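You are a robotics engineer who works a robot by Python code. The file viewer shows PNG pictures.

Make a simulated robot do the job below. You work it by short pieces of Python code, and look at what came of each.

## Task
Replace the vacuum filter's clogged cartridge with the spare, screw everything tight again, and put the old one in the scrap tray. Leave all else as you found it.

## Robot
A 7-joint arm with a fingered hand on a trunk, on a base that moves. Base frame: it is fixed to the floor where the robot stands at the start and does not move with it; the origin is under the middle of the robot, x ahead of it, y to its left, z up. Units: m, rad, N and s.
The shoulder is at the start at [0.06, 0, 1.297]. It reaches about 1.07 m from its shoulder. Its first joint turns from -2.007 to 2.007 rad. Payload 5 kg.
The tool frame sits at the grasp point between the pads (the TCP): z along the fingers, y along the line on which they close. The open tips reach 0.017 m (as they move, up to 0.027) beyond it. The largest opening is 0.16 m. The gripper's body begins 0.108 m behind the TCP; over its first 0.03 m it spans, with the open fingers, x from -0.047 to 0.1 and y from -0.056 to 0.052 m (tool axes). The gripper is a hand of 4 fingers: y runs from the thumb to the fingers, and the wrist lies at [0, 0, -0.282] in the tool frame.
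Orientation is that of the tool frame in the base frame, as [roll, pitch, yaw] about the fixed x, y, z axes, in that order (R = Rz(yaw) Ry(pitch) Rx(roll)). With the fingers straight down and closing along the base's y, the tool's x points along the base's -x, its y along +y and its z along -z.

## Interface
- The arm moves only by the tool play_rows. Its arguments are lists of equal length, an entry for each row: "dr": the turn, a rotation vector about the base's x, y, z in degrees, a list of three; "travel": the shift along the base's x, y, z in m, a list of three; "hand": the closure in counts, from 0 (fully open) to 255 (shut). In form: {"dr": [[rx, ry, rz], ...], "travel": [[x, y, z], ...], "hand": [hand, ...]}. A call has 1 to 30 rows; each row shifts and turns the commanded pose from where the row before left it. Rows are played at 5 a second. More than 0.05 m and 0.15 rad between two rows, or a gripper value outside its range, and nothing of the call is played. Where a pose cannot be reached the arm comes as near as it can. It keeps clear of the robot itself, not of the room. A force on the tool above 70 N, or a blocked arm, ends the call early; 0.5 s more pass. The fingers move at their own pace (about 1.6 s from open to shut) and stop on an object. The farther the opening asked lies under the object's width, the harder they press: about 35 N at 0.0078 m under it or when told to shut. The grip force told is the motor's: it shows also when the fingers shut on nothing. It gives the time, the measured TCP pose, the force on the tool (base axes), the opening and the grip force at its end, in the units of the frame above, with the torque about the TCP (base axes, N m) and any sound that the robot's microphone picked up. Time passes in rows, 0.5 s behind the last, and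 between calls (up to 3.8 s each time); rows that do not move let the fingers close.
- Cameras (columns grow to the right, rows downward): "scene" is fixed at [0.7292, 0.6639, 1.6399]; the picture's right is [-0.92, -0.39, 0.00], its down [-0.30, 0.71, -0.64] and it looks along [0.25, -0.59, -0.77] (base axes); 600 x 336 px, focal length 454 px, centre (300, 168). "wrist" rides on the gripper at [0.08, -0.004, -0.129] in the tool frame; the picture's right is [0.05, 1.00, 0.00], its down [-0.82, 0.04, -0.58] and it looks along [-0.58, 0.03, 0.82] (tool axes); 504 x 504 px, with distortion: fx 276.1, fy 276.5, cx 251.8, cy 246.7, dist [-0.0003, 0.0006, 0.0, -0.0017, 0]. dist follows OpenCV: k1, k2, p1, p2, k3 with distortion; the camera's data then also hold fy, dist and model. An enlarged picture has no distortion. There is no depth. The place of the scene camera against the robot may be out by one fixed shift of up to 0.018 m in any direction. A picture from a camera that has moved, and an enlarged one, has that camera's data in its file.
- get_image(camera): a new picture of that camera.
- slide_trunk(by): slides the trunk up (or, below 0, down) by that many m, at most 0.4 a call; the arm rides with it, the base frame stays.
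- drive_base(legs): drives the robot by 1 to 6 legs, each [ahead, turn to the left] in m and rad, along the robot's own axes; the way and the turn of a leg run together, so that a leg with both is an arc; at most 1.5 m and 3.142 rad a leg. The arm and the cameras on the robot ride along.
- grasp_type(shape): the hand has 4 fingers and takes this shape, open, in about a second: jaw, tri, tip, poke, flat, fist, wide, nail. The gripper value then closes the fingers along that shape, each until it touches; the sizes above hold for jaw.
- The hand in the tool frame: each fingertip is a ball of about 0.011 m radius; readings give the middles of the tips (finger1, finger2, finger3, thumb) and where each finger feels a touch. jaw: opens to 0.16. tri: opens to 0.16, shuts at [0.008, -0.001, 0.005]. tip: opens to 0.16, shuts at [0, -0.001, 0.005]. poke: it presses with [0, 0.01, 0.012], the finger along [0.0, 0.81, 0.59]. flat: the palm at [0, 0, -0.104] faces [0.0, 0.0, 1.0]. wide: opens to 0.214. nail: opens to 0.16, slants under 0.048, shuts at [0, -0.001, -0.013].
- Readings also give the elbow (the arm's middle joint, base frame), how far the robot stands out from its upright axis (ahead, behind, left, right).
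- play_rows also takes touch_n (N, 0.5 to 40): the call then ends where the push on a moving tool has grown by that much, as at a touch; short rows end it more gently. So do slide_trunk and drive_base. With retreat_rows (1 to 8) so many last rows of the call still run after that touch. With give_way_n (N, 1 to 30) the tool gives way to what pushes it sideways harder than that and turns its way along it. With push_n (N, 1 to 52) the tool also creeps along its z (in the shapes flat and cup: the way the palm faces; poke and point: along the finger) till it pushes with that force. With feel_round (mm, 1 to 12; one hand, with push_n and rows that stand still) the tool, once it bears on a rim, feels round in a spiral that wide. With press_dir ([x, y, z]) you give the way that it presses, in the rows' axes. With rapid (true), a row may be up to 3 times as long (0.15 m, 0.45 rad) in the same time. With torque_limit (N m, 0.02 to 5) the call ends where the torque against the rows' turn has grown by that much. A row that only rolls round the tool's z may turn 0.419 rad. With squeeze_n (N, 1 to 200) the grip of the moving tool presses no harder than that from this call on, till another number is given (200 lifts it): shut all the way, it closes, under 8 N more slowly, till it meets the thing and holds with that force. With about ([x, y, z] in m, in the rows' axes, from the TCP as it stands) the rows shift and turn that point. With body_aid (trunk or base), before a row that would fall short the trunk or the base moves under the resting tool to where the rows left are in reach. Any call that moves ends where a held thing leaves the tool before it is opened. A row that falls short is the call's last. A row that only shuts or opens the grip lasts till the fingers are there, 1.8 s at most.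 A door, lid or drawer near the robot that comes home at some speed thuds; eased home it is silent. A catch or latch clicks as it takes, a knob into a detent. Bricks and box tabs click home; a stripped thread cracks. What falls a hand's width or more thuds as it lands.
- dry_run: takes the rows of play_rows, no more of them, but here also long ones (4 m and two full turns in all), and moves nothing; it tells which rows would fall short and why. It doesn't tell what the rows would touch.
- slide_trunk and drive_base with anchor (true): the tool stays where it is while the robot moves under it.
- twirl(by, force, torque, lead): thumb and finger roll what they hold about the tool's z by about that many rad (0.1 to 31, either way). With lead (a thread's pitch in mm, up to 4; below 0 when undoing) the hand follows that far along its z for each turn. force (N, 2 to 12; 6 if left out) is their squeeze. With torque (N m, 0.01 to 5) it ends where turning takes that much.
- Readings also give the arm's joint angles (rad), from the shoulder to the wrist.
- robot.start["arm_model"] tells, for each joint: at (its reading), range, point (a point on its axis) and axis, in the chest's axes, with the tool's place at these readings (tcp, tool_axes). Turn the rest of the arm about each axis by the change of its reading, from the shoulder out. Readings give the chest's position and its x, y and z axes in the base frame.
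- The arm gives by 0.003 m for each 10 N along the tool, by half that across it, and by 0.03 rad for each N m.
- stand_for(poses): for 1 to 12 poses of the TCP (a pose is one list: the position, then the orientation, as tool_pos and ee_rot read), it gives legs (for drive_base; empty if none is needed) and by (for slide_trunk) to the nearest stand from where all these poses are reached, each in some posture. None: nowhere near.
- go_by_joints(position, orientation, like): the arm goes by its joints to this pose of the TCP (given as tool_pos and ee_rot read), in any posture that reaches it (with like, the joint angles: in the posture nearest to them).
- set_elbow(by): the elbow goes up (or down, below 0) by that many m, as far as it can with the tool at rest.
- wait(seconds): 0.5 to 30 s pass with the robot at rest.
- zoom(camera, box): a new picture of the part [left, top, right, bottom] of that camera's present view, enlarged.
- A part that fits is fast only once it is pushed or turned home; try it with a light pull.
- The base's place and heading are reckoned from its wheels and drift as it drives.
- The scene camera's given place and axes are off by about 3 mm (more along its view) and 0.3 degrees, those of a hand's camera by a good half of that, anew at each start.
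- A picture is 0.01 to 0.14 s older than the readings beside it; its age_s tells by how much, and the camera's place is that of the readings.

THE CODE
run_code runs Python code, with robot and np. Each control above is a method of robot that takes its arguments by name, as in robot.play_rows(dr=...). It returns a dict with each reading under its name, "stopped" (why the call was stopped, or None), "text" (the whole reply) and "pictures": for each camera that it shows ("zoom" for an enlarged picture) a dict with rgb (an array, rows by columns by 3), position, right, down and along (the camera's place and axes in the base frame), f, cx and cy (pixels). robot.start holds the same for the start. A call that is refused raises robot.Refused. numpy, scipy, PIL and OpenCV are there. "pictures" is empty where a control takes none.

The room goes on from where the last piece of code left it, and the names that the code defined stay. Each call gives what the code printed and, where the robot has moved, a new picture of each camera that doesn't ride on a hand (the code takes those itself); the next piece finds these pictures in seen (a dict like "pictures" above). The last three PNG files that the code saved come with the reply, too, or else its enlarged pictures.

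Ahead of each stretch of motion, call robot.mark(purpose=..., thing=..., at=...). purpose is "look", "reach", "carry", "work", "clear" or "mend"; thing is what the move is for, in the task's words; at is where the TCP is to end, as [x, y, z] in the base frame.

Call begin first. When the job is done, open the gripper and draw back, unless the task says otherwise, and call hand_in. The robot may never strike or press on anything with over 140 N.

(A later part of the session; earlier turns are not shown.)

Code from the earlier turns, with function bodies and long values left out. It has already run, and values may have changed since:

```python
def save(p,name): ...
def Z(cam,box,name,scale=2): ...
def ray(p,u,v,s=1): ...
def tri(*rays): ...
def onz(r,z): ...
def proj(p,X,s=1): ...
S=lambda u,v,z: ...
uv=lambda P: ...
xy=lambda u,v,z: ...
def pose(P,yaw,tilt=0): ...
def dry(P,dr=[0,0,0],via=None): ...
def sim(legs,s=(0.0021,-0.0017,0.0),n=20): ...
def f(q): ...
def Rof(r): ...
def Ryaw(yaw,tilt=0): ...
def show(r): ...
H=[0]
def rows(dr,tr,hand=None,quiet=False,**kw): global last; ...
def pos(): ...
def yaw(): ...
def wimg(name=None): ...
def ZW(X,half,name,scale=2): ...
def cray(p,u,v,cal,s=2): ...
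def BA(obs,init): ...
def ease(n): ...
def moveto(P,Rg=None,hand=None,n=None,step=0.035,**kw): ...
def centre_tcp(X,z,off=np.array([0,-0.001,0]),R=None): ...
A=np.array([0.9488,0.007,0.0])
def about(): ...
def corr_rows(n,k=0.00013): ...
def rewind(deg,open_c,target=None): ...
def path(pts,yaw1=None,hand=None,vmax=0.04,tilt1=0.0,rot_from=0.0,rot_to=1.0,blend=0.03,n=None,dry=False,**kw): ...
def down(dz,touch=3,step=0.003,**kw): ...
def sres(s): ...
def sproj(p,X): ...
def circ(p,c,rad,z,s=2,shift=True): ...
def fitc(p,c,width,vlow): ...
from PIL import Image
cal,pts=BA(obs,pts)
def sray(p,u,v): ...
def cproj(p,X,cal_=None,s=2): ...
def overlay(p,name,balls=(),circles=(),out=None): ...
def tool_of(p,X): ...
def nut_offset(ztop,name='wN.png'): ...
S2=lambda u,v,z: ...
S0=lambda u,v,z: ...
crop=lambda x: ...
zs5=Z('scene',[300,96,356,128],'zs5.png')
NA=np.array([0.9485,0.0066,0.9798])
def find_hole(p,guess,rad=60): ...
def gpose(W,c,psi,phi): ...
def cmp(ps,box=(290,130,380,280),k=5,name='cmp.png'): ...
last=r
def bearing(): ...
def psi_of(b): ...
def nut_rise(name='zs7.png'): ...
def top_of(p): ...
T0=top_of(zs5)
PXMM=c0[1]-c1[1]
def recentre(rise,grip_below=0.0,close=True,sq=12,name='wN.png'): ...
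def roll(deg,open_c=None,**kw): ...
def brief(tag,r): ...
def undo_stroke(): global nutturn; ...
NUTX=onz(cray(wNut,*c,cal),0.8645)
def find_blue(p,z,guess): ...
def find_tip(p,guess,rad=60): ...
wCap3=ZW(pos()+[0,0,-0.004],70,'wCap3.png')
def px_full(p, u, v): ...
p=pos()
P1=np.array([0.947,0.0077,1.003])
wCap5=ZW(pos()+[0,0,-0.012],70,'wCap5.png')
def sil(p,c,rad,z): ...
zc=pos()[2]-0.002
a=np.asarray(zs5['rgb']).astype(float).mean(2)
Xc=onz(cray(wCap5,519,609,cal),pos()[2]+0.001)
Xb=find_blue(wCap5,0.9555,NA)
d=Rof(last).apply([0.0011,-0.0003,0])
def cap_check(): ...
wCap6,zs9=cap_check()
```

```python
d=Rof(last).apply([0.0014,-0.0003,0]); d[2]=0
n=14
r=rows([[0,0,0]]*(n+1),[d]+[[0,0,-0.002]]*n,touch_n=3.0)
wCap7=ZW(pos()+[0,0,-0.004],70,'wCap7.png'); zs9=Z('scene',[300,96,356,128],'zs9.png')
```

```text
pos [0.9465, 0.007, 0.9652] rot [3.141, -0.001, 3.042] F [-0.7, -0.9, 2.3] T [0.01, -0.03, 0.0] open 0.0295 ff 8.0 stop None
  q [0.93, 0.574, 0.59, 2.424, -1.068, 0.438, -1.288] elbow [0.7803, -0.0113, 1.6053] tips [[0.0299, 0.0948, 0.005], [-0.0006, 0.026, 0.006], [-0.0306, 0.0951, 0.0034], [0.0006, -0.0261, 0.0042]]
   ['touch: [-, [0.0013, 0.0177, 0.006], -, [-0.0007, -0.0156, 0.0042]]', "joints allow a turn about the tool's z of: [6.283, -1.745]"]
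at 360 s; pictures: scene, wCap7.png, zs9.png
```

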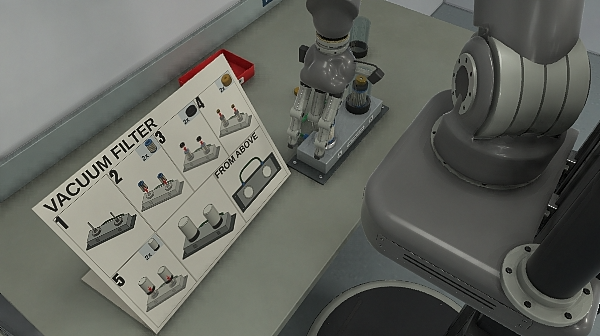

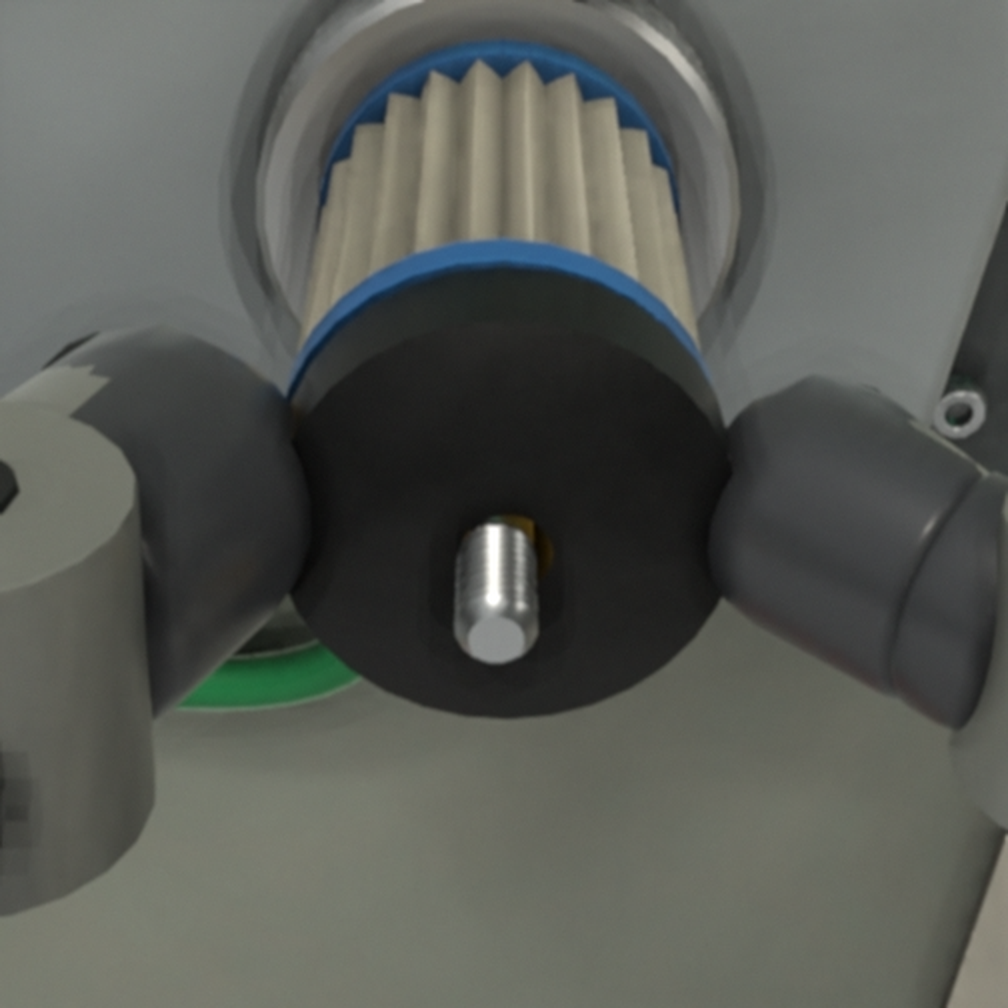

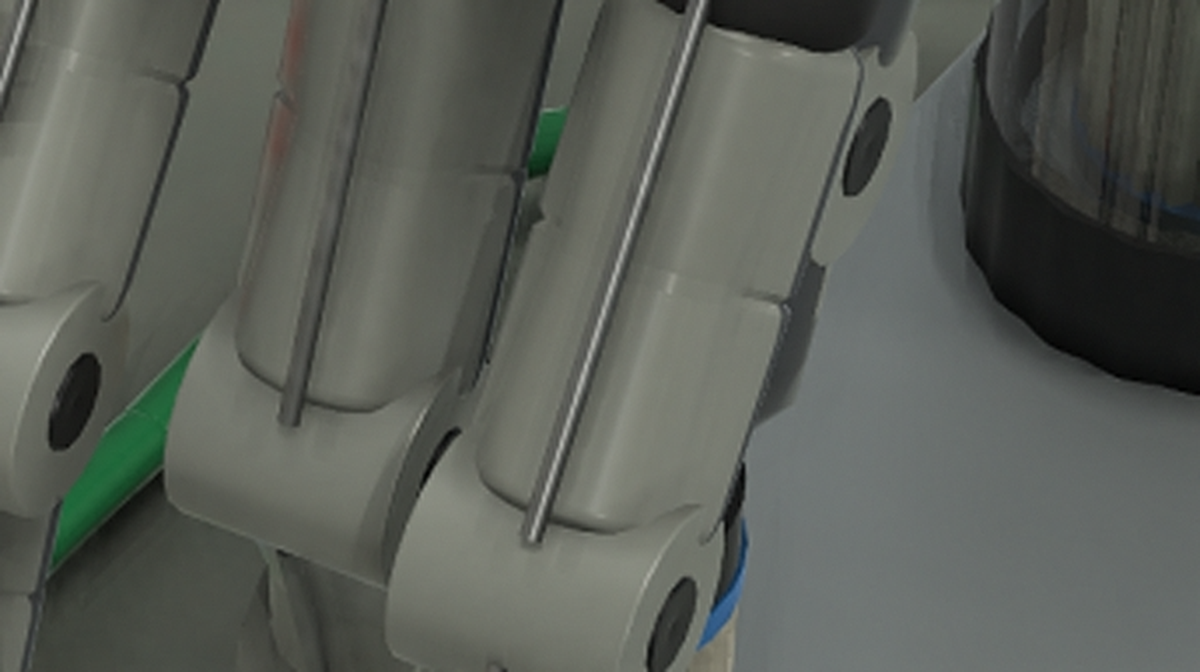

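```python
robot.mark(purpose='clear',thing='cap',at=[0.947,0.007,1.02])
r=rows([[0,0,0]],[[0,0,0]],hand=178)
zs8=Z('scene',[275,72,331,104],'zs8.png')
robot.mark(purpose='reach',thing='knurled nut',at=[1.0812,-0.1603,0.868])
p=pos(); R1=Ryaw(psi_of(97)); P1=np.array([NUTX[0],NUTX[1],0.877])-R1.apply([-0.001,0,0])
r=path([[p[0],p[1],1.03],[P1[0],P1[1],1.02],P1],np.radians(97-bearing()),hand=196,rot_from=0.3,rot_to=0.8,blend=0.035,vmax=0.035)
wN=ZW(pos()+[0,0,-0.008],70,'wN.png')
c=find_hole(wN,cproj(wN,[NUTX[0],NUTX[1],0.864]),rad=80); X=onz(cray(wN,*c,cal),0.864); a=tool_of(wN,X); print(c,X,a)
zs9=Z('scene',[300,96,356,128],'zs9.png')
```

```text
pos [0.9463, 0.0068, 0.9648] rot [3.14, 0.0, 3.039] F [-0.3, -0.2, -0.6] T [0.02, 0.03, 0.0] open 0.0474 ff 0.1 stop None
  q [0.929, 0.574, 0.588, 2.424, -1.07, 0.436, -1.286] elbow [0.7803, -0.0113, 1.6053] tips [[0.03, 0.1247, -0.0133], [-0.0005, 0.0342, 0.0064], [-0.0296, 0.1215, -0.0127], [-0.0004, -0.0371, 0.0045]]
   ['mean force: [-0.02, 0.07, 0.57]', "joints allow a turn about the tool's z of: [6.283, -1.745]"]
pos [1.0822, -0.1613, 0.878] rot [-3.14, 0.001, 3.047] F [-0.6, 0.2, -0.9] T [0.02, 0.0, 0.0] open 0.036 ff 0.1 stop None
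  q [0.913, 1.054, 0.553, 1.714, -1.07, 0.744, -1.733] elbow [0.8271, -0.1107, 1.4612] tips [[0.0298, 0.1204, -0.011], [-0.0006, 0.0292, 0.0066], [-0.0296, 0.1157, -0.0068], [0.0004, -0.0321, 0.0047]]
   ["joints allow a turn about the tool's z of: [6.283, -1.222]"]
[481. 470.] [ 1.0837 -0.1623  0.864 ] [-0.0015 -0.0008  0.014 ]
at 365 s; pictures: scene, zs8.png, wN.png, zs9.png
```

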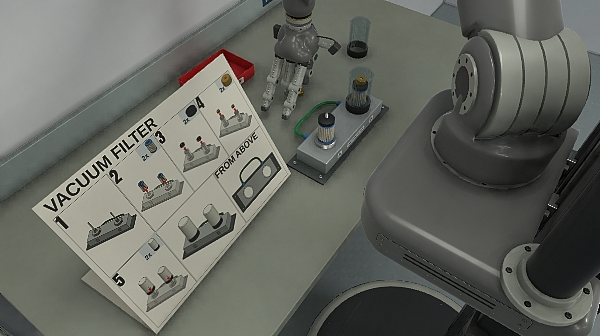

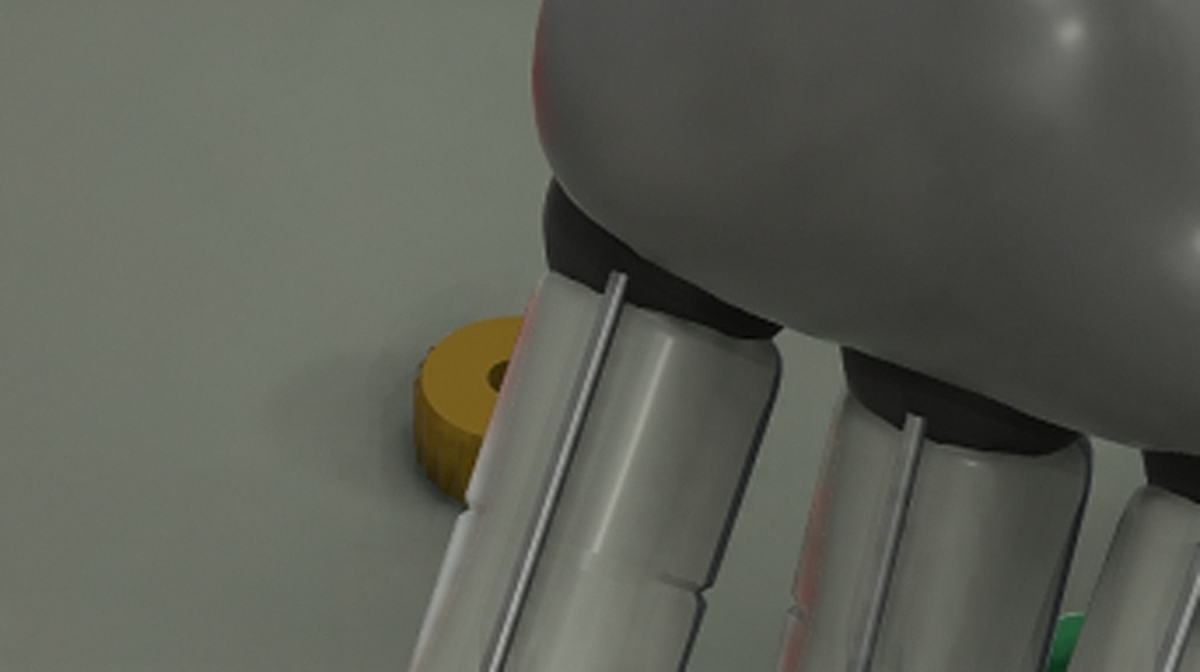

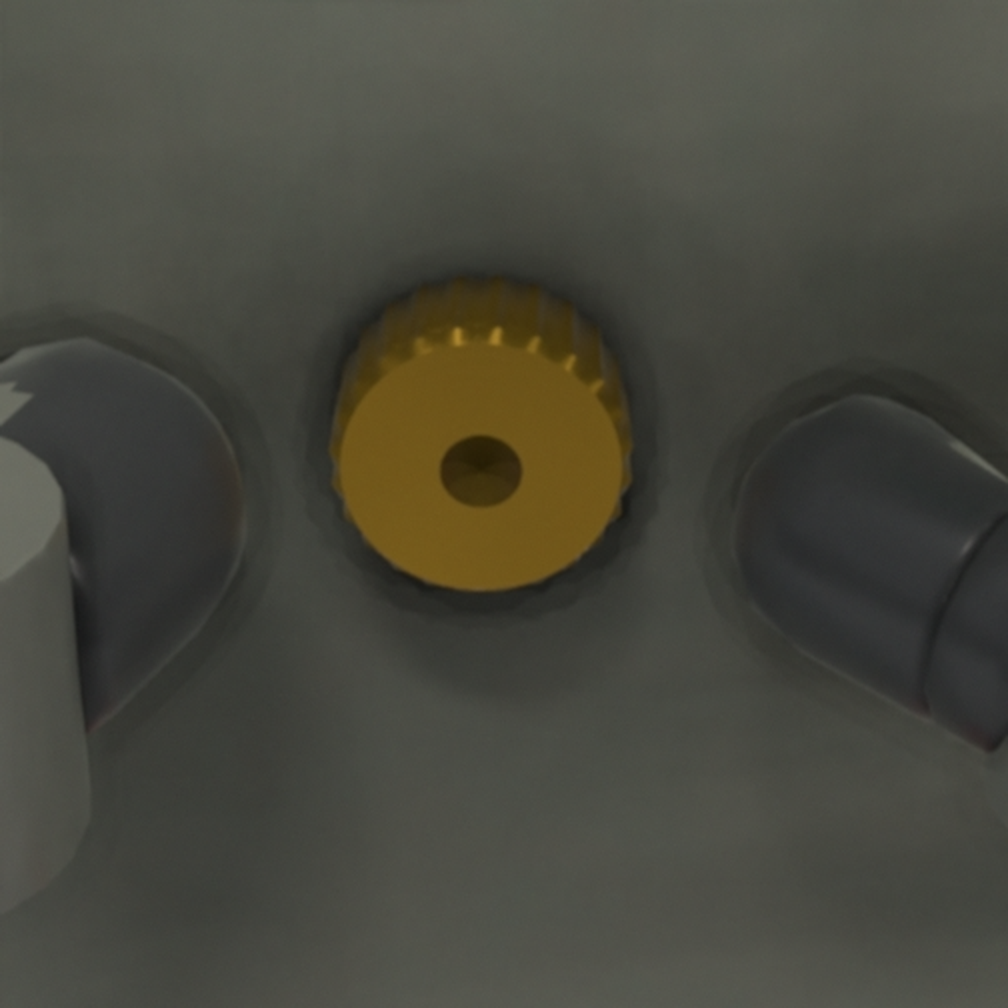

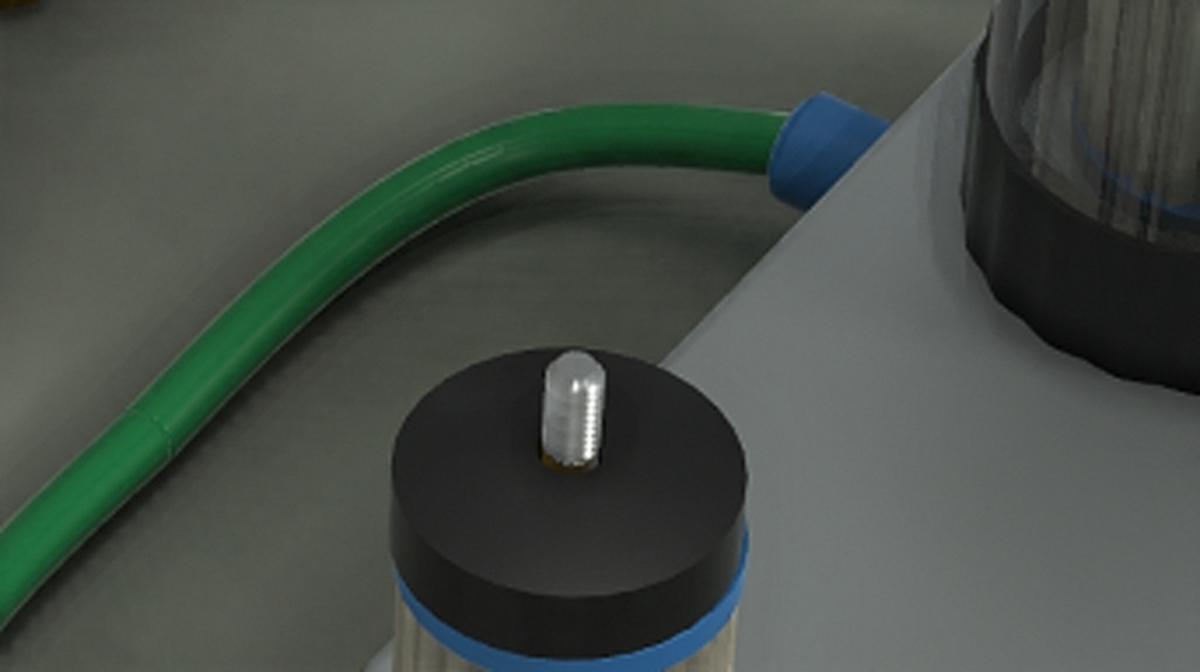

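```python
r=down(0.016,touch=2.5,step=0.002)
r=rows([[0,0,0]]*3,[[0,0,0]]*3,hand=255,squeeze_n=9,push_n=3)
wN=ZW(pos()+[0,0,-0.004],70,'wN.png')
robot.mark(purpose='carry',thing='knurled nut',at=[0.9485,0.0066,0.988])
r=rows([[0,0,0]]*3,[[0,0,0.004],[0,0,0.008],[0,0,0.008]])
wNh=ZW(pos()+[0,0,-0.004],70,'wNh.png'); zs8=Z('scene',[275,68,331,100],'zs8.png')
```

```text
pos [1.081, -0.1605, 0.8692] rot [-3.138, 0.001, 3.047] F [0.9, -0.4, 0.7] T [-0.02, -0.02, -0.01] open 0.0364 ff 0.1 stop stopped in row 6: the force on the tool changed by as much as was asked; the commanded pose now lies on the row's line, as far along as the tool got
  q [0.904, 1.068, 0.543, 1.709, -1.075, 0.73, -1.723] elbow [0.8293, -0.1144, 1.4517] tips [[0.0298, 0.1204, -0.011], [-0.0005, 0.0289, 0.0056], [-0.0299, 0.1252, -0.014], [0.0005, -0.0324, 0.0044]]
   ['touch: [-, -, -, [0.0, -0.0355, 0.0183]]', "joints allow a turn about the tool's z of: [6.283, -1.396]", "stopped in row 6: the force on the tool changed by as much as was asked; the commanded pose now lies on the row's line, as far along as the tool got"]
pos [1.0809, -0.1608, 0.8688] rot [-3.135, -0.002, 3.048] F [-0.1, -0.5, 2.9] T [-0.05, 0.0, 0.01] open 0.0194 ff 9.3 stop None
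  q [0.904, 1.068, 0.541, 1.709, -1.075, 0.728, -1.719] elbow [0.8324, -0.1139, 1.4558] tips [[0.0301, 0.0947, 0.0038], [-0.0008, 0.0187, 0.0063], [-0.0301, 0.0986, 0.0033], [0.0002, -0.0226, 0.0036]]
   ['mean force: [-0.51, 0.17, 2.73]', 'touch: [-, [0.001, 0.0114, 0.0059], -, [-0.0007, -0.0144, 0.0096]]', "joints allow a turn about the tool's z of: [6.283, -1.396]"]
pos [1.081, -0.1601, 0.887] rot [-3.137, -0.002, 3.048] F [-0.2, -0.1, -0.6] T [0.02, -0.02, 0.01] open 0.0194 ff 9.0 stop None
  q [0.92, 1.031, 0.56, 1.728, -1.058, 0.75, -1.744] elbow [0.8267, -0.1087, 1.4678] tips [[0.0301, 0.0947, 0.0038], [-0.0008, 0.0187, 0.0063], [-0.0304, 0.0951, 0.0037], [0.0002, -0.0226, 0.0036]]
   ['touch: [-, [0.0011, 0.0111, 0.0071], -, [-0.0008, -0.013, 0.007]]', "joints allow a turn about the tool's z of: [6.283, -1.222]"]
at 370 s; pictures: scene, wN.png, wNh.png, zs8.png
```

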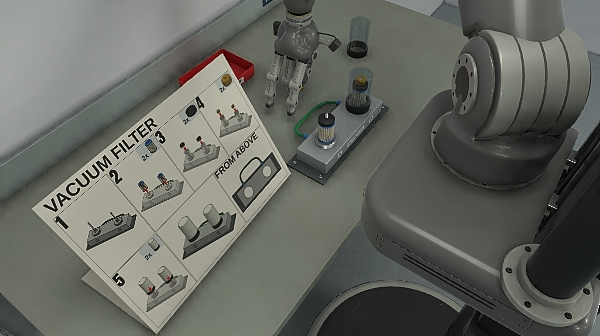

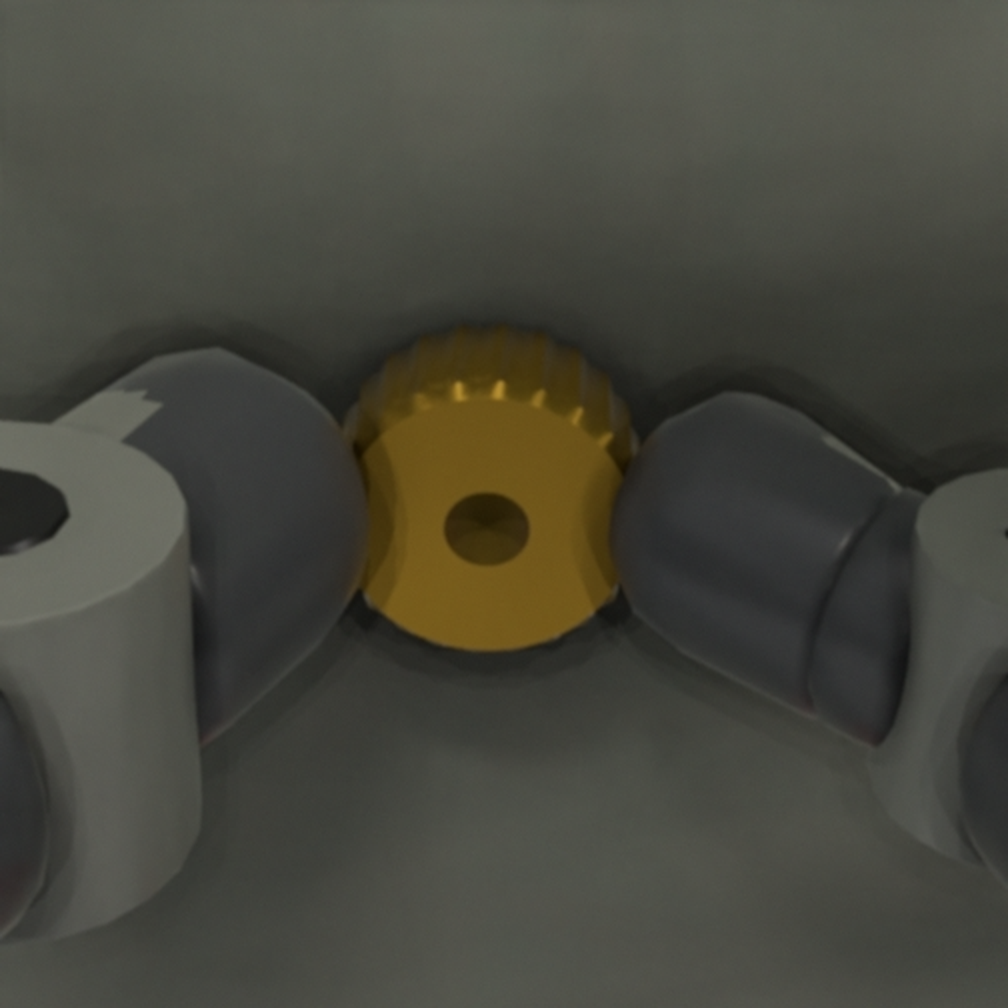

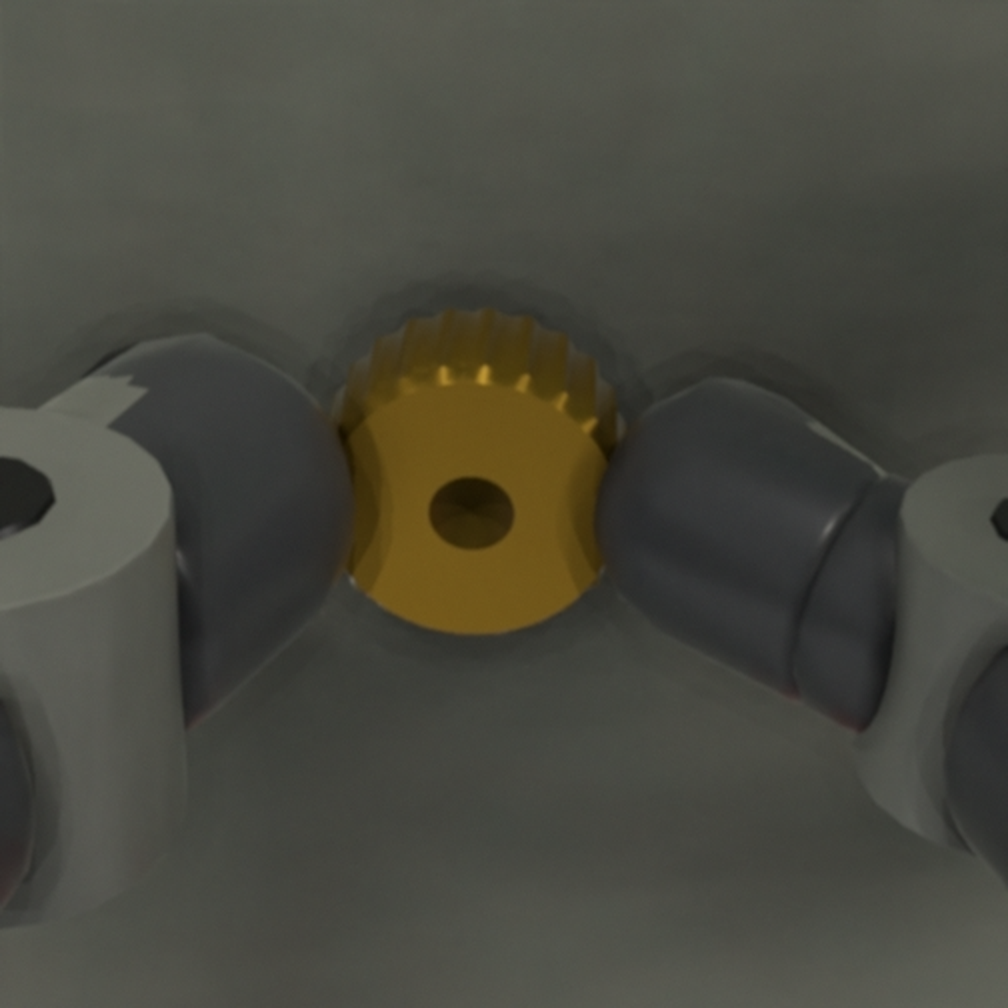

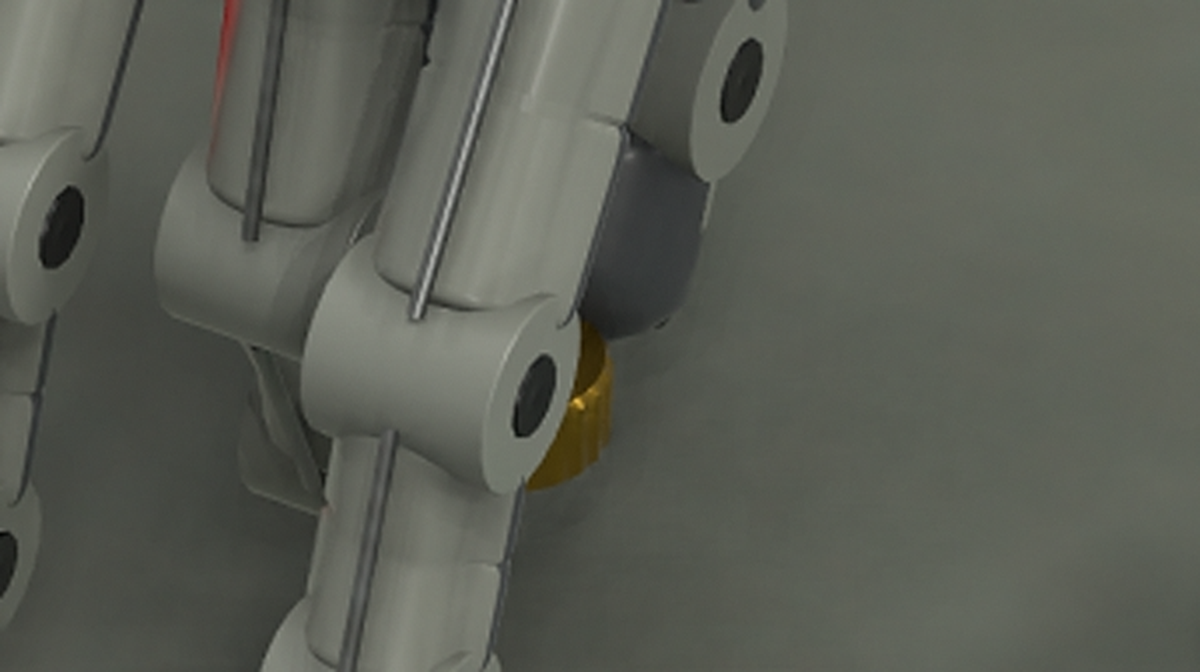

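```python
for z in (0.004,0.005,0.006): print(z, tool_of(wNh,onz(cray(wNh,472,513,cal),0.887-z)))
pz=ZW(pos()+[0,0,-0.006],70,'wN2.png')
print(bearing(),T0,PXMM,NA,A)
pw=wimg('w_full.png')
```

```text
0.004 [-0.0018 -0.0013  0.004 ]
0.005 [-0.0024 -0.0013  0.005 ]
0.006 [-0.003  -0.0013  0.006 ]
97.2753345836571 139.68587662337663 3.6902241278013435 [0.9485 0.0066 0.9798] [0.9488 0.007  0.    ]
at 370 s; pictures: wN2.png, w_full.png
```

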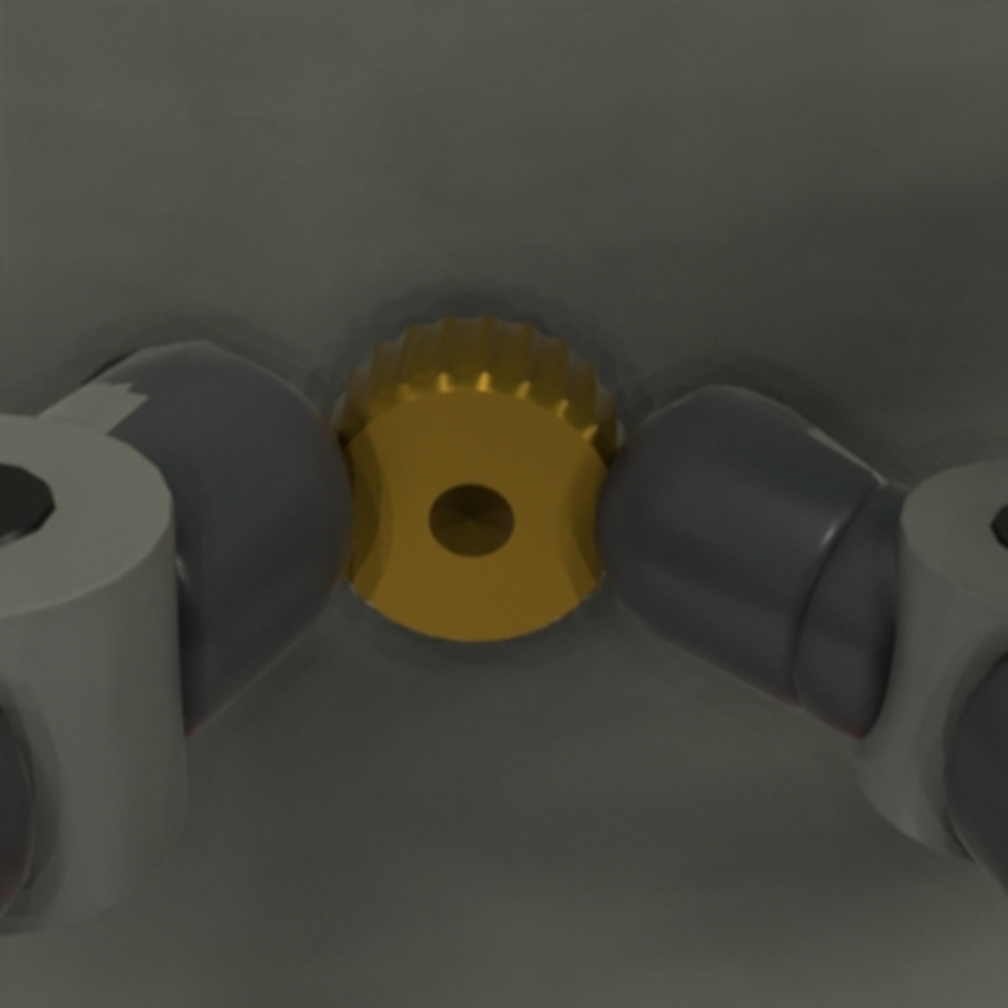

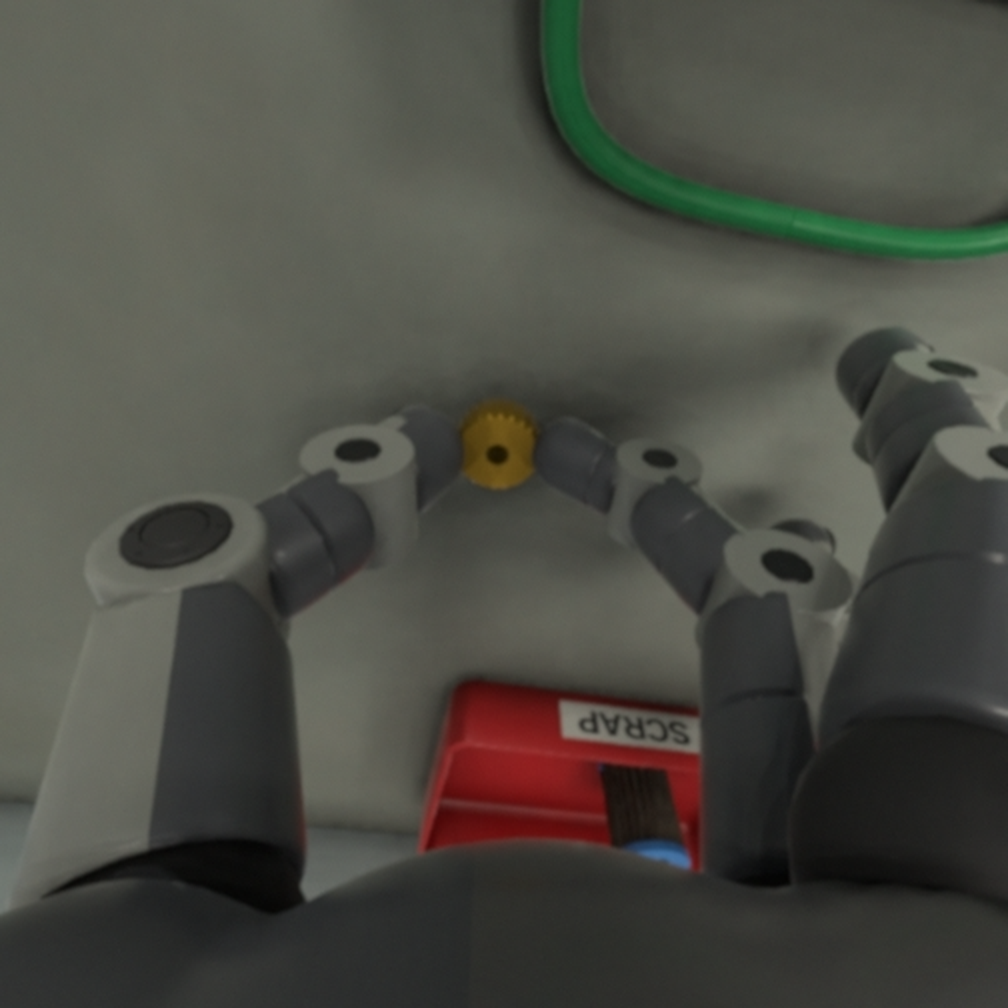

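```python
c=find_hole(pz,(472,519),rad=20); print(c)
NT=tool_of(pz,onz(cray(pz,472,519,cal),0.887-0.005)); print(NT)
B1=186
Rg=Ryaw(psi_of(B1))
off=Rg.apply([NT[0],NT[1],0])
goal=np.array([NA[0]-off[0],NA[1]-off[1],1.026]); print(goal)
robot.mark(purpose='carry',thing='knurled nut',at=[float(goal[0]),float(goal[1]),0.989])
dy=np.radians(B1-bearing())
pts=[[1.075,-0.153,0.99],[1.01,-0.07,1.04],goal]
path(pts,dy,rot_from=0.15,rot_to=0.95,blend=0.06,dry=True)
r=path(pts,dy,rot_from=0.15,rot_to=0.95,blend=0.06,vmax=0.03)
print(bearing())
p1=ZW(pos()+[0,0,-0.02],70,'wN3.png')
ps=Z('scene',[280,64,380,120],'zs.png')
```

```text
[471. 517.]
[-0.0023 -0.0013  0.005 ]
[0.9469 0.0044 1.026 ]
16 every row is in reach
fingertips at the last pose, as now bent (base frame): [[0.849, -0.014, 1.023], [0.928, 0.007, 1.02], [0.856, 0.046, 1.023], [0.969, 0.002, 1.022]]
pos [0.9468, 0.005, 1.0268] rot [-3.141, 0.0, -1.689] F [0.5, 0.1, 0.0] T [0.0, -0.01, 0.0] open 0.0193 ff 8.9 stop None
  q [1.356, 0.586, 1.077, 2.428, -1.145, 0.745, -2.944] elbow [0.6953, -0.0318, 1.6113] tips [[0.0301, 0.0947, 0.0038], [-0.0008, 0.0187, 0.0063], [-0.0304, 0.0951, 0.0037], [0.0002, -0.0226, 0.0036]]
   ['touch: [-, [0.0, 0.0112, 0.006], -, [-0.0019, -0.0133, 0.007]]', "joints allow a turn about the tool's z of: [6.283, 0.0]"]
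185.86470074750187
at 374 s; pictures: scene, wN3.png, zs.png
```

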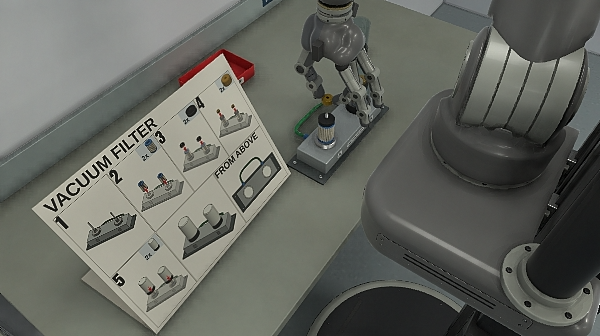

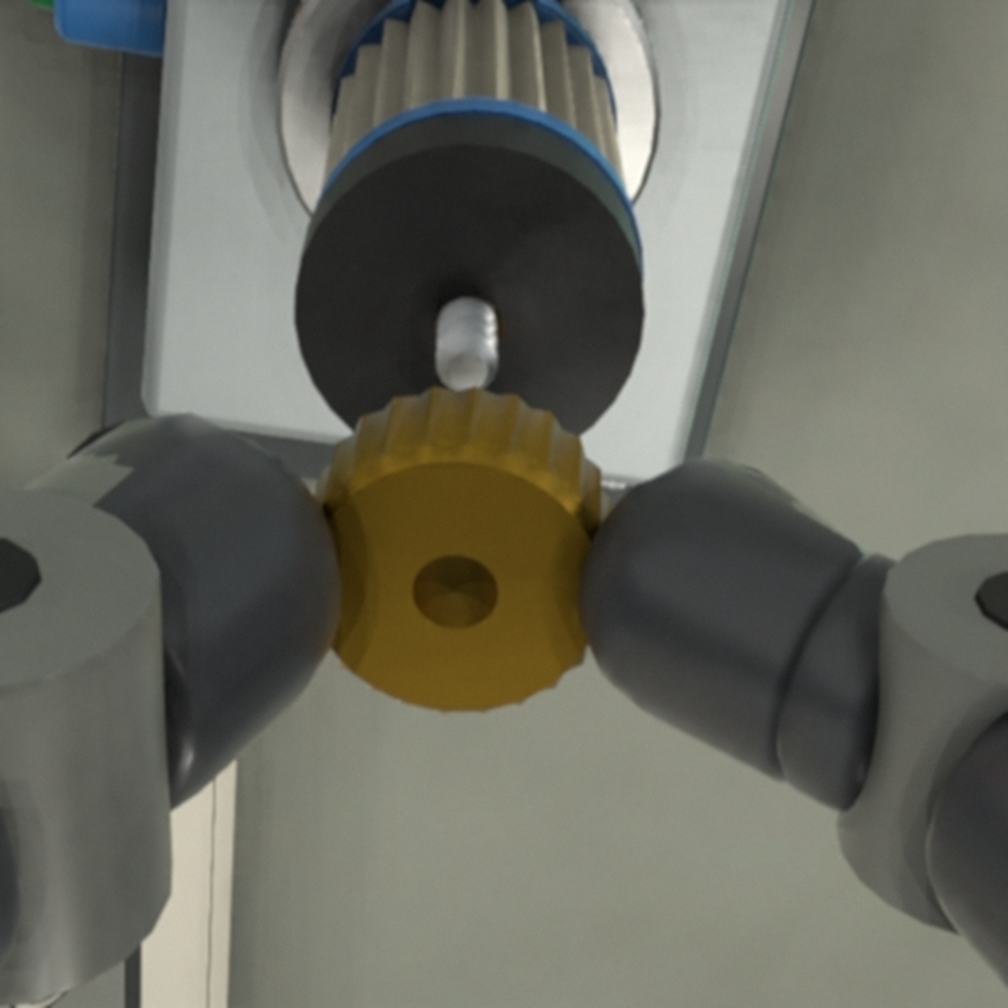

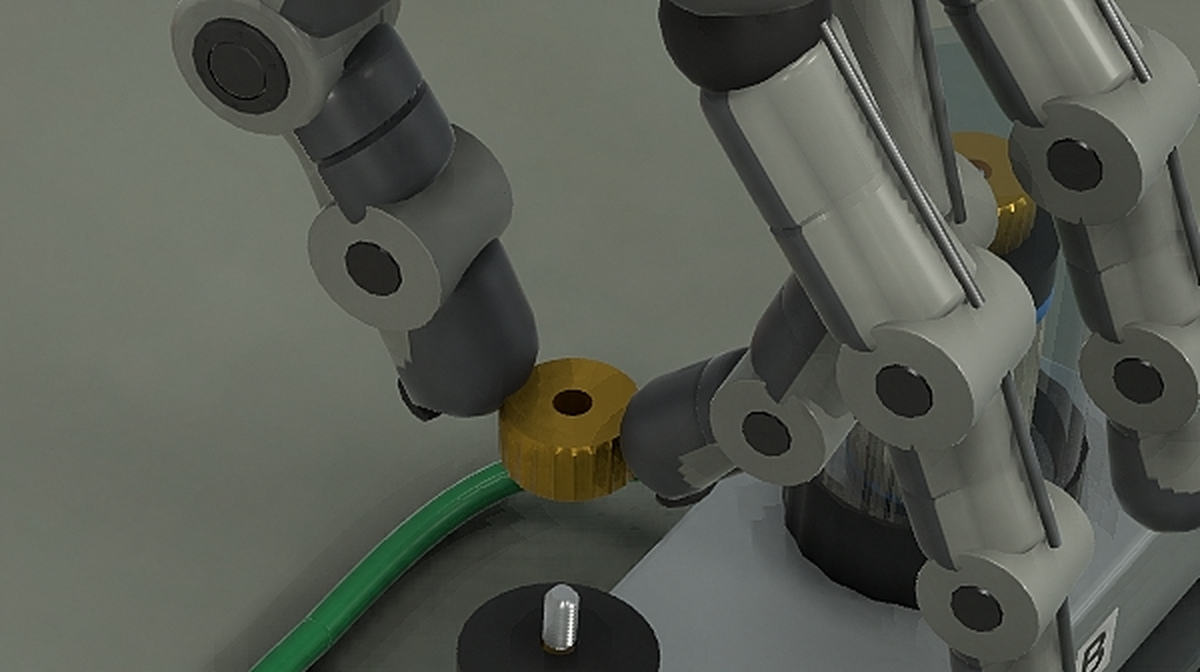

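```python
Xr=onz(cray(p1,464,371,cal),0.9788); print('rod',Xr,tool_of(p1,Xr))
for zt in (0.004,0.005,0.006):
    Xn=onz(cray(p1,455,592,cal),pos()[2]-zt); print('nut',Xn,tool_of(p1,Xn))
overlay(p1,'ov.png',circles=[(onz(cray(p1,455,592,cal),pos()[2]-0.005),0.012),(onz(cray(p1,455,592,cal),pos()[2]-0.005)-[0,0,0.012],0.012),([NA[0],NA[1],0.9788],0.002),([NA[0],NA[1],0.9645],0.019)])
```

```text
rod [0.9495 0.0071 0.9788] [-0.0024 -0.0024  0.048 ]
nut [0.9499 0.0051 1.0228] [-0.0004 -0.0031  0.004 ]
nut [0.95   0.0057 1.0218] [-0.001  -0.0031  0.005 ]
nut [0.95   0.0063 1.0208] [-0.0016 -0.003   0.006 ]
at 374 s; pictures: ov.png
```

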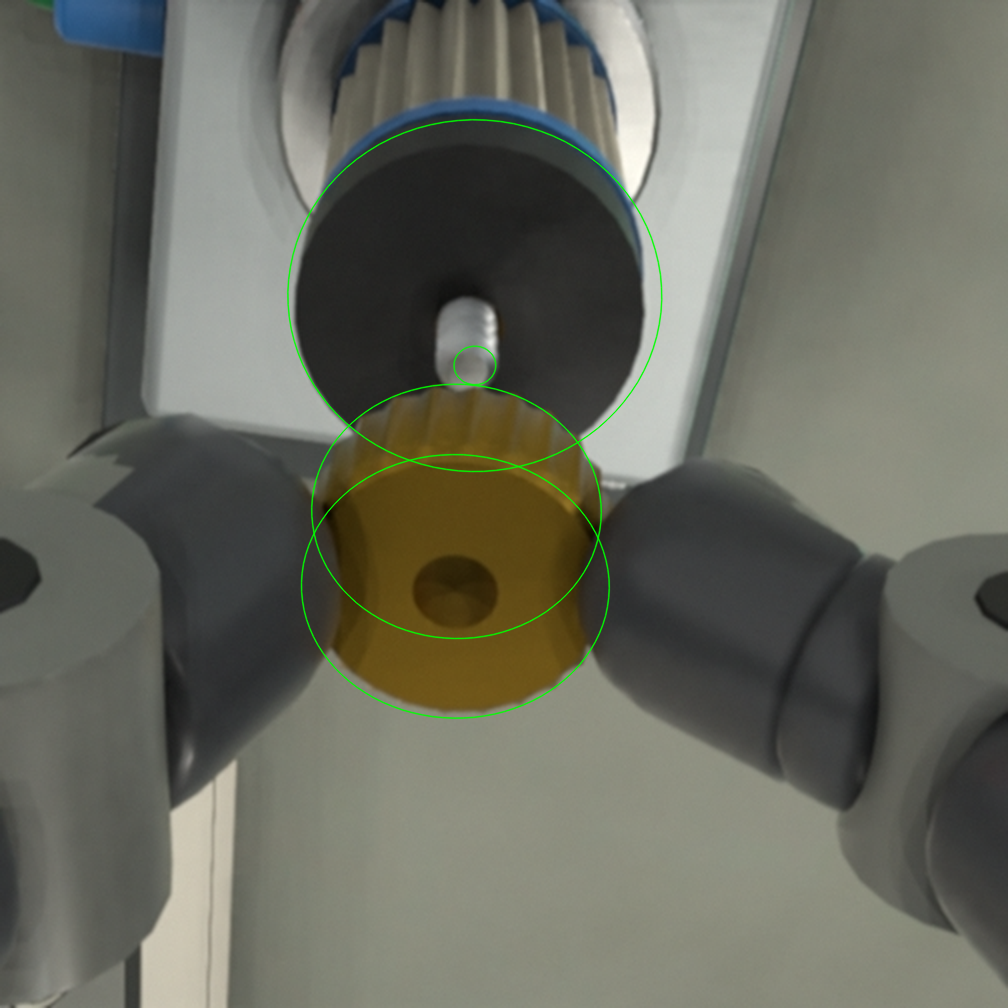

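```python
r0=robot.get_image(camera='wrist'); print(r0['text'][:300])
print(r0.keys())
print('nut tri',tri(cray(p1,455,592,cal),sray(ps,572,402)))
print('rod tri',tri(cray(p1,464,371,cal),sray(ps,561,590)))
print(p1['position'],pz['position'], p1['R'].inv().apply(p1['position']-p1['tool_pos']), pz['R'].inv().apply(pz['position']-pz['tool_pos']))
```

```text
taken
dict_keys(['stopped', 'text', 'taken', 'pictures'])
nut tri (array([0.9496, 0.0055, 1.022 ]), [0.0004, 0.0004])
rod tri (array([0.9492, 0.0065, 0.9799]), [0.0004, 0.0004])
[ 0.9436 -0.076   1.1545] [ 1.0011 -0.1569  1.0153] [ 0.0808 -0.0065 -0.1277] [ 0.0801 -0.0049 -0.1281]
at 374 s; pictures: none, as the robot has not moved
```

```python
e=ease(4); d=np.array([-0.0004,0.001,-0.026])
tr=[d*k for k in [0.2,0.3,0.3,0.2]]+[[0,0,-0.002]]*8
r=rows([[0,0,0]]*len(tr),tr,touch_n=2.5)
p2=ZW(pos()+[0,0,-0.01],70,'wN3.png')
ps=Z('scene',[280,84,380,140],'zs.png')
```

```text
pos [0.9461, 0.0054, 0.9887] rot [-3.141, 0.0, -1.689] F [0.1, -0.5, 1.7] T [0.02, -0.04, -0.02] open 0.0193 ff 9.1 stop stopped in row 12: the force on the tool changed by as much as was asked; the commanded pose now lies on the row's line, as far along as the tool got
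  q [1.234, 0.654, 0.929, 2.428, -1.278, 0.668, -2.796] elbow [0.72, -0.053, 1.5908] tips [[0.0301, 0.0947, 0.0038], [-0.0008, 0.0187, 0.0063], [-0.0304, 0.0951, 0.0037], [0.0002, -0.0226, 0.0036]]
   ['touch: [-, [-0.0001, 0.0108, 0.0068], -, [-0.0004, -0.0131, 0.0072]]', "joints allow a turn about the tool's z of: [6.283, -0.175]", "stopped in row 12: the force on the tool changed by as much as was asked; the commanded pose now lies on the row's line, as far along as the tool got"]
at 377 s; pictures: scene, wN3.png, zs.png
```

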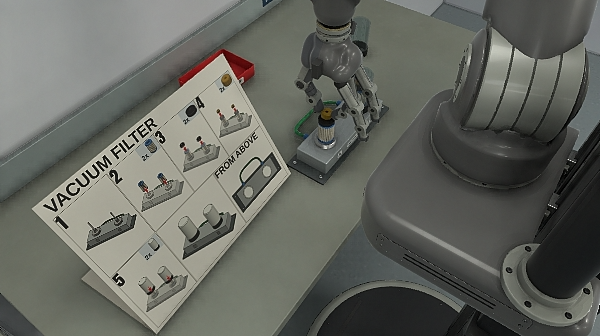

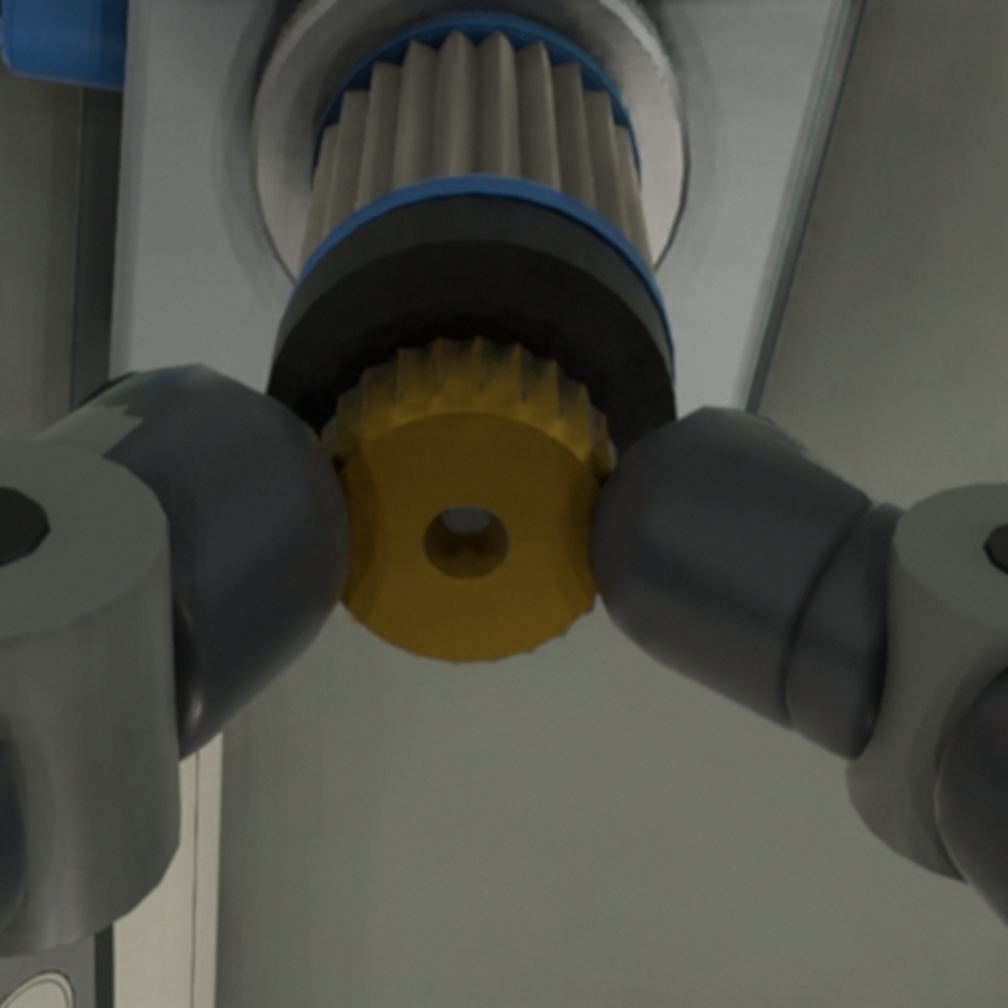

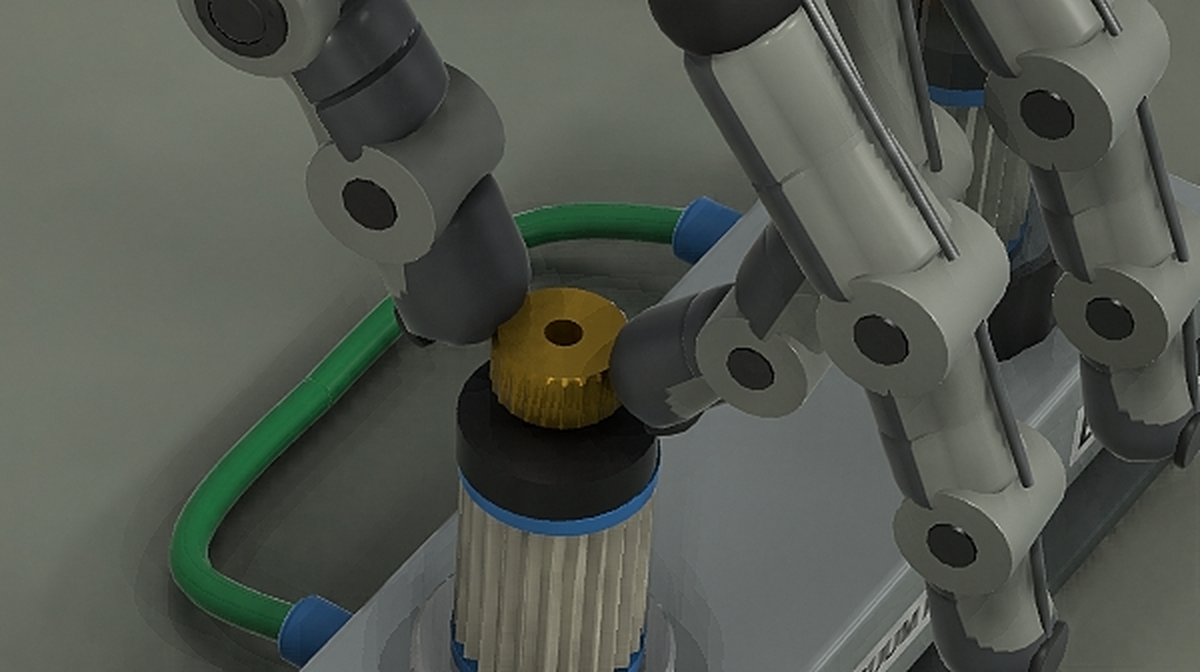

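```python
p,t=nut_rise(); print('rise',(T0-t)/PXMM)
robot.mark(purpose='work',thing='knurled nut',at=[0.9475,0.006,0.9884])
ab=Rof(last).apply([-0.0006,-0.0014,0]); ab[2]=0
deg=bearing()-68; n=int(np.ceil(deg/8.2))
r=rows([[0,0,-deg/n]]*n,[[0,0,0]]*n,about=[float(x) for x in ab],push_n=2.5,press_dir=[0,0,-1],torque_limit=0.2)
print(bearing())
p,t=nut_rise(); print('rise',(T0-t)/PXMM)
p2=ZW(pos()+[0,0,-0.01],70,'wN3.png')
```

```text
rise 3.8820100126336317
pos [0.9473, 0.0074, 0.9878] rot [-3.141, -0.001, 2.53] F [-4.3, -1.1, 2.5] T [-0.05, 0.08, 0.05] open 0.0192 ff 8.6 stop None
  q [0.916, 0.496, 0.586, 2.428, -0.876, 0.456, -0.956] elbow [0.7691, 0.0134, 1.6229] tips [[0.0301, 0.0947, 0.0038], [-0.0008, 0.0187, 0.0063], [-0.0304, 0.0951, 0.0037], [0.0002, -0.0226, 0.0036]]
   ['touch: [-, [-0.0004, 0.0112, 0.0064], -, [0.0006, -0.0121, 0.0075]]', "joints allow a turn about the tool's z of: [6.109, -2.269]"]
67.59562846974391
rise 3.573191266090618
at 380 s; pictures: scene, zs7.png, wN3.png
```

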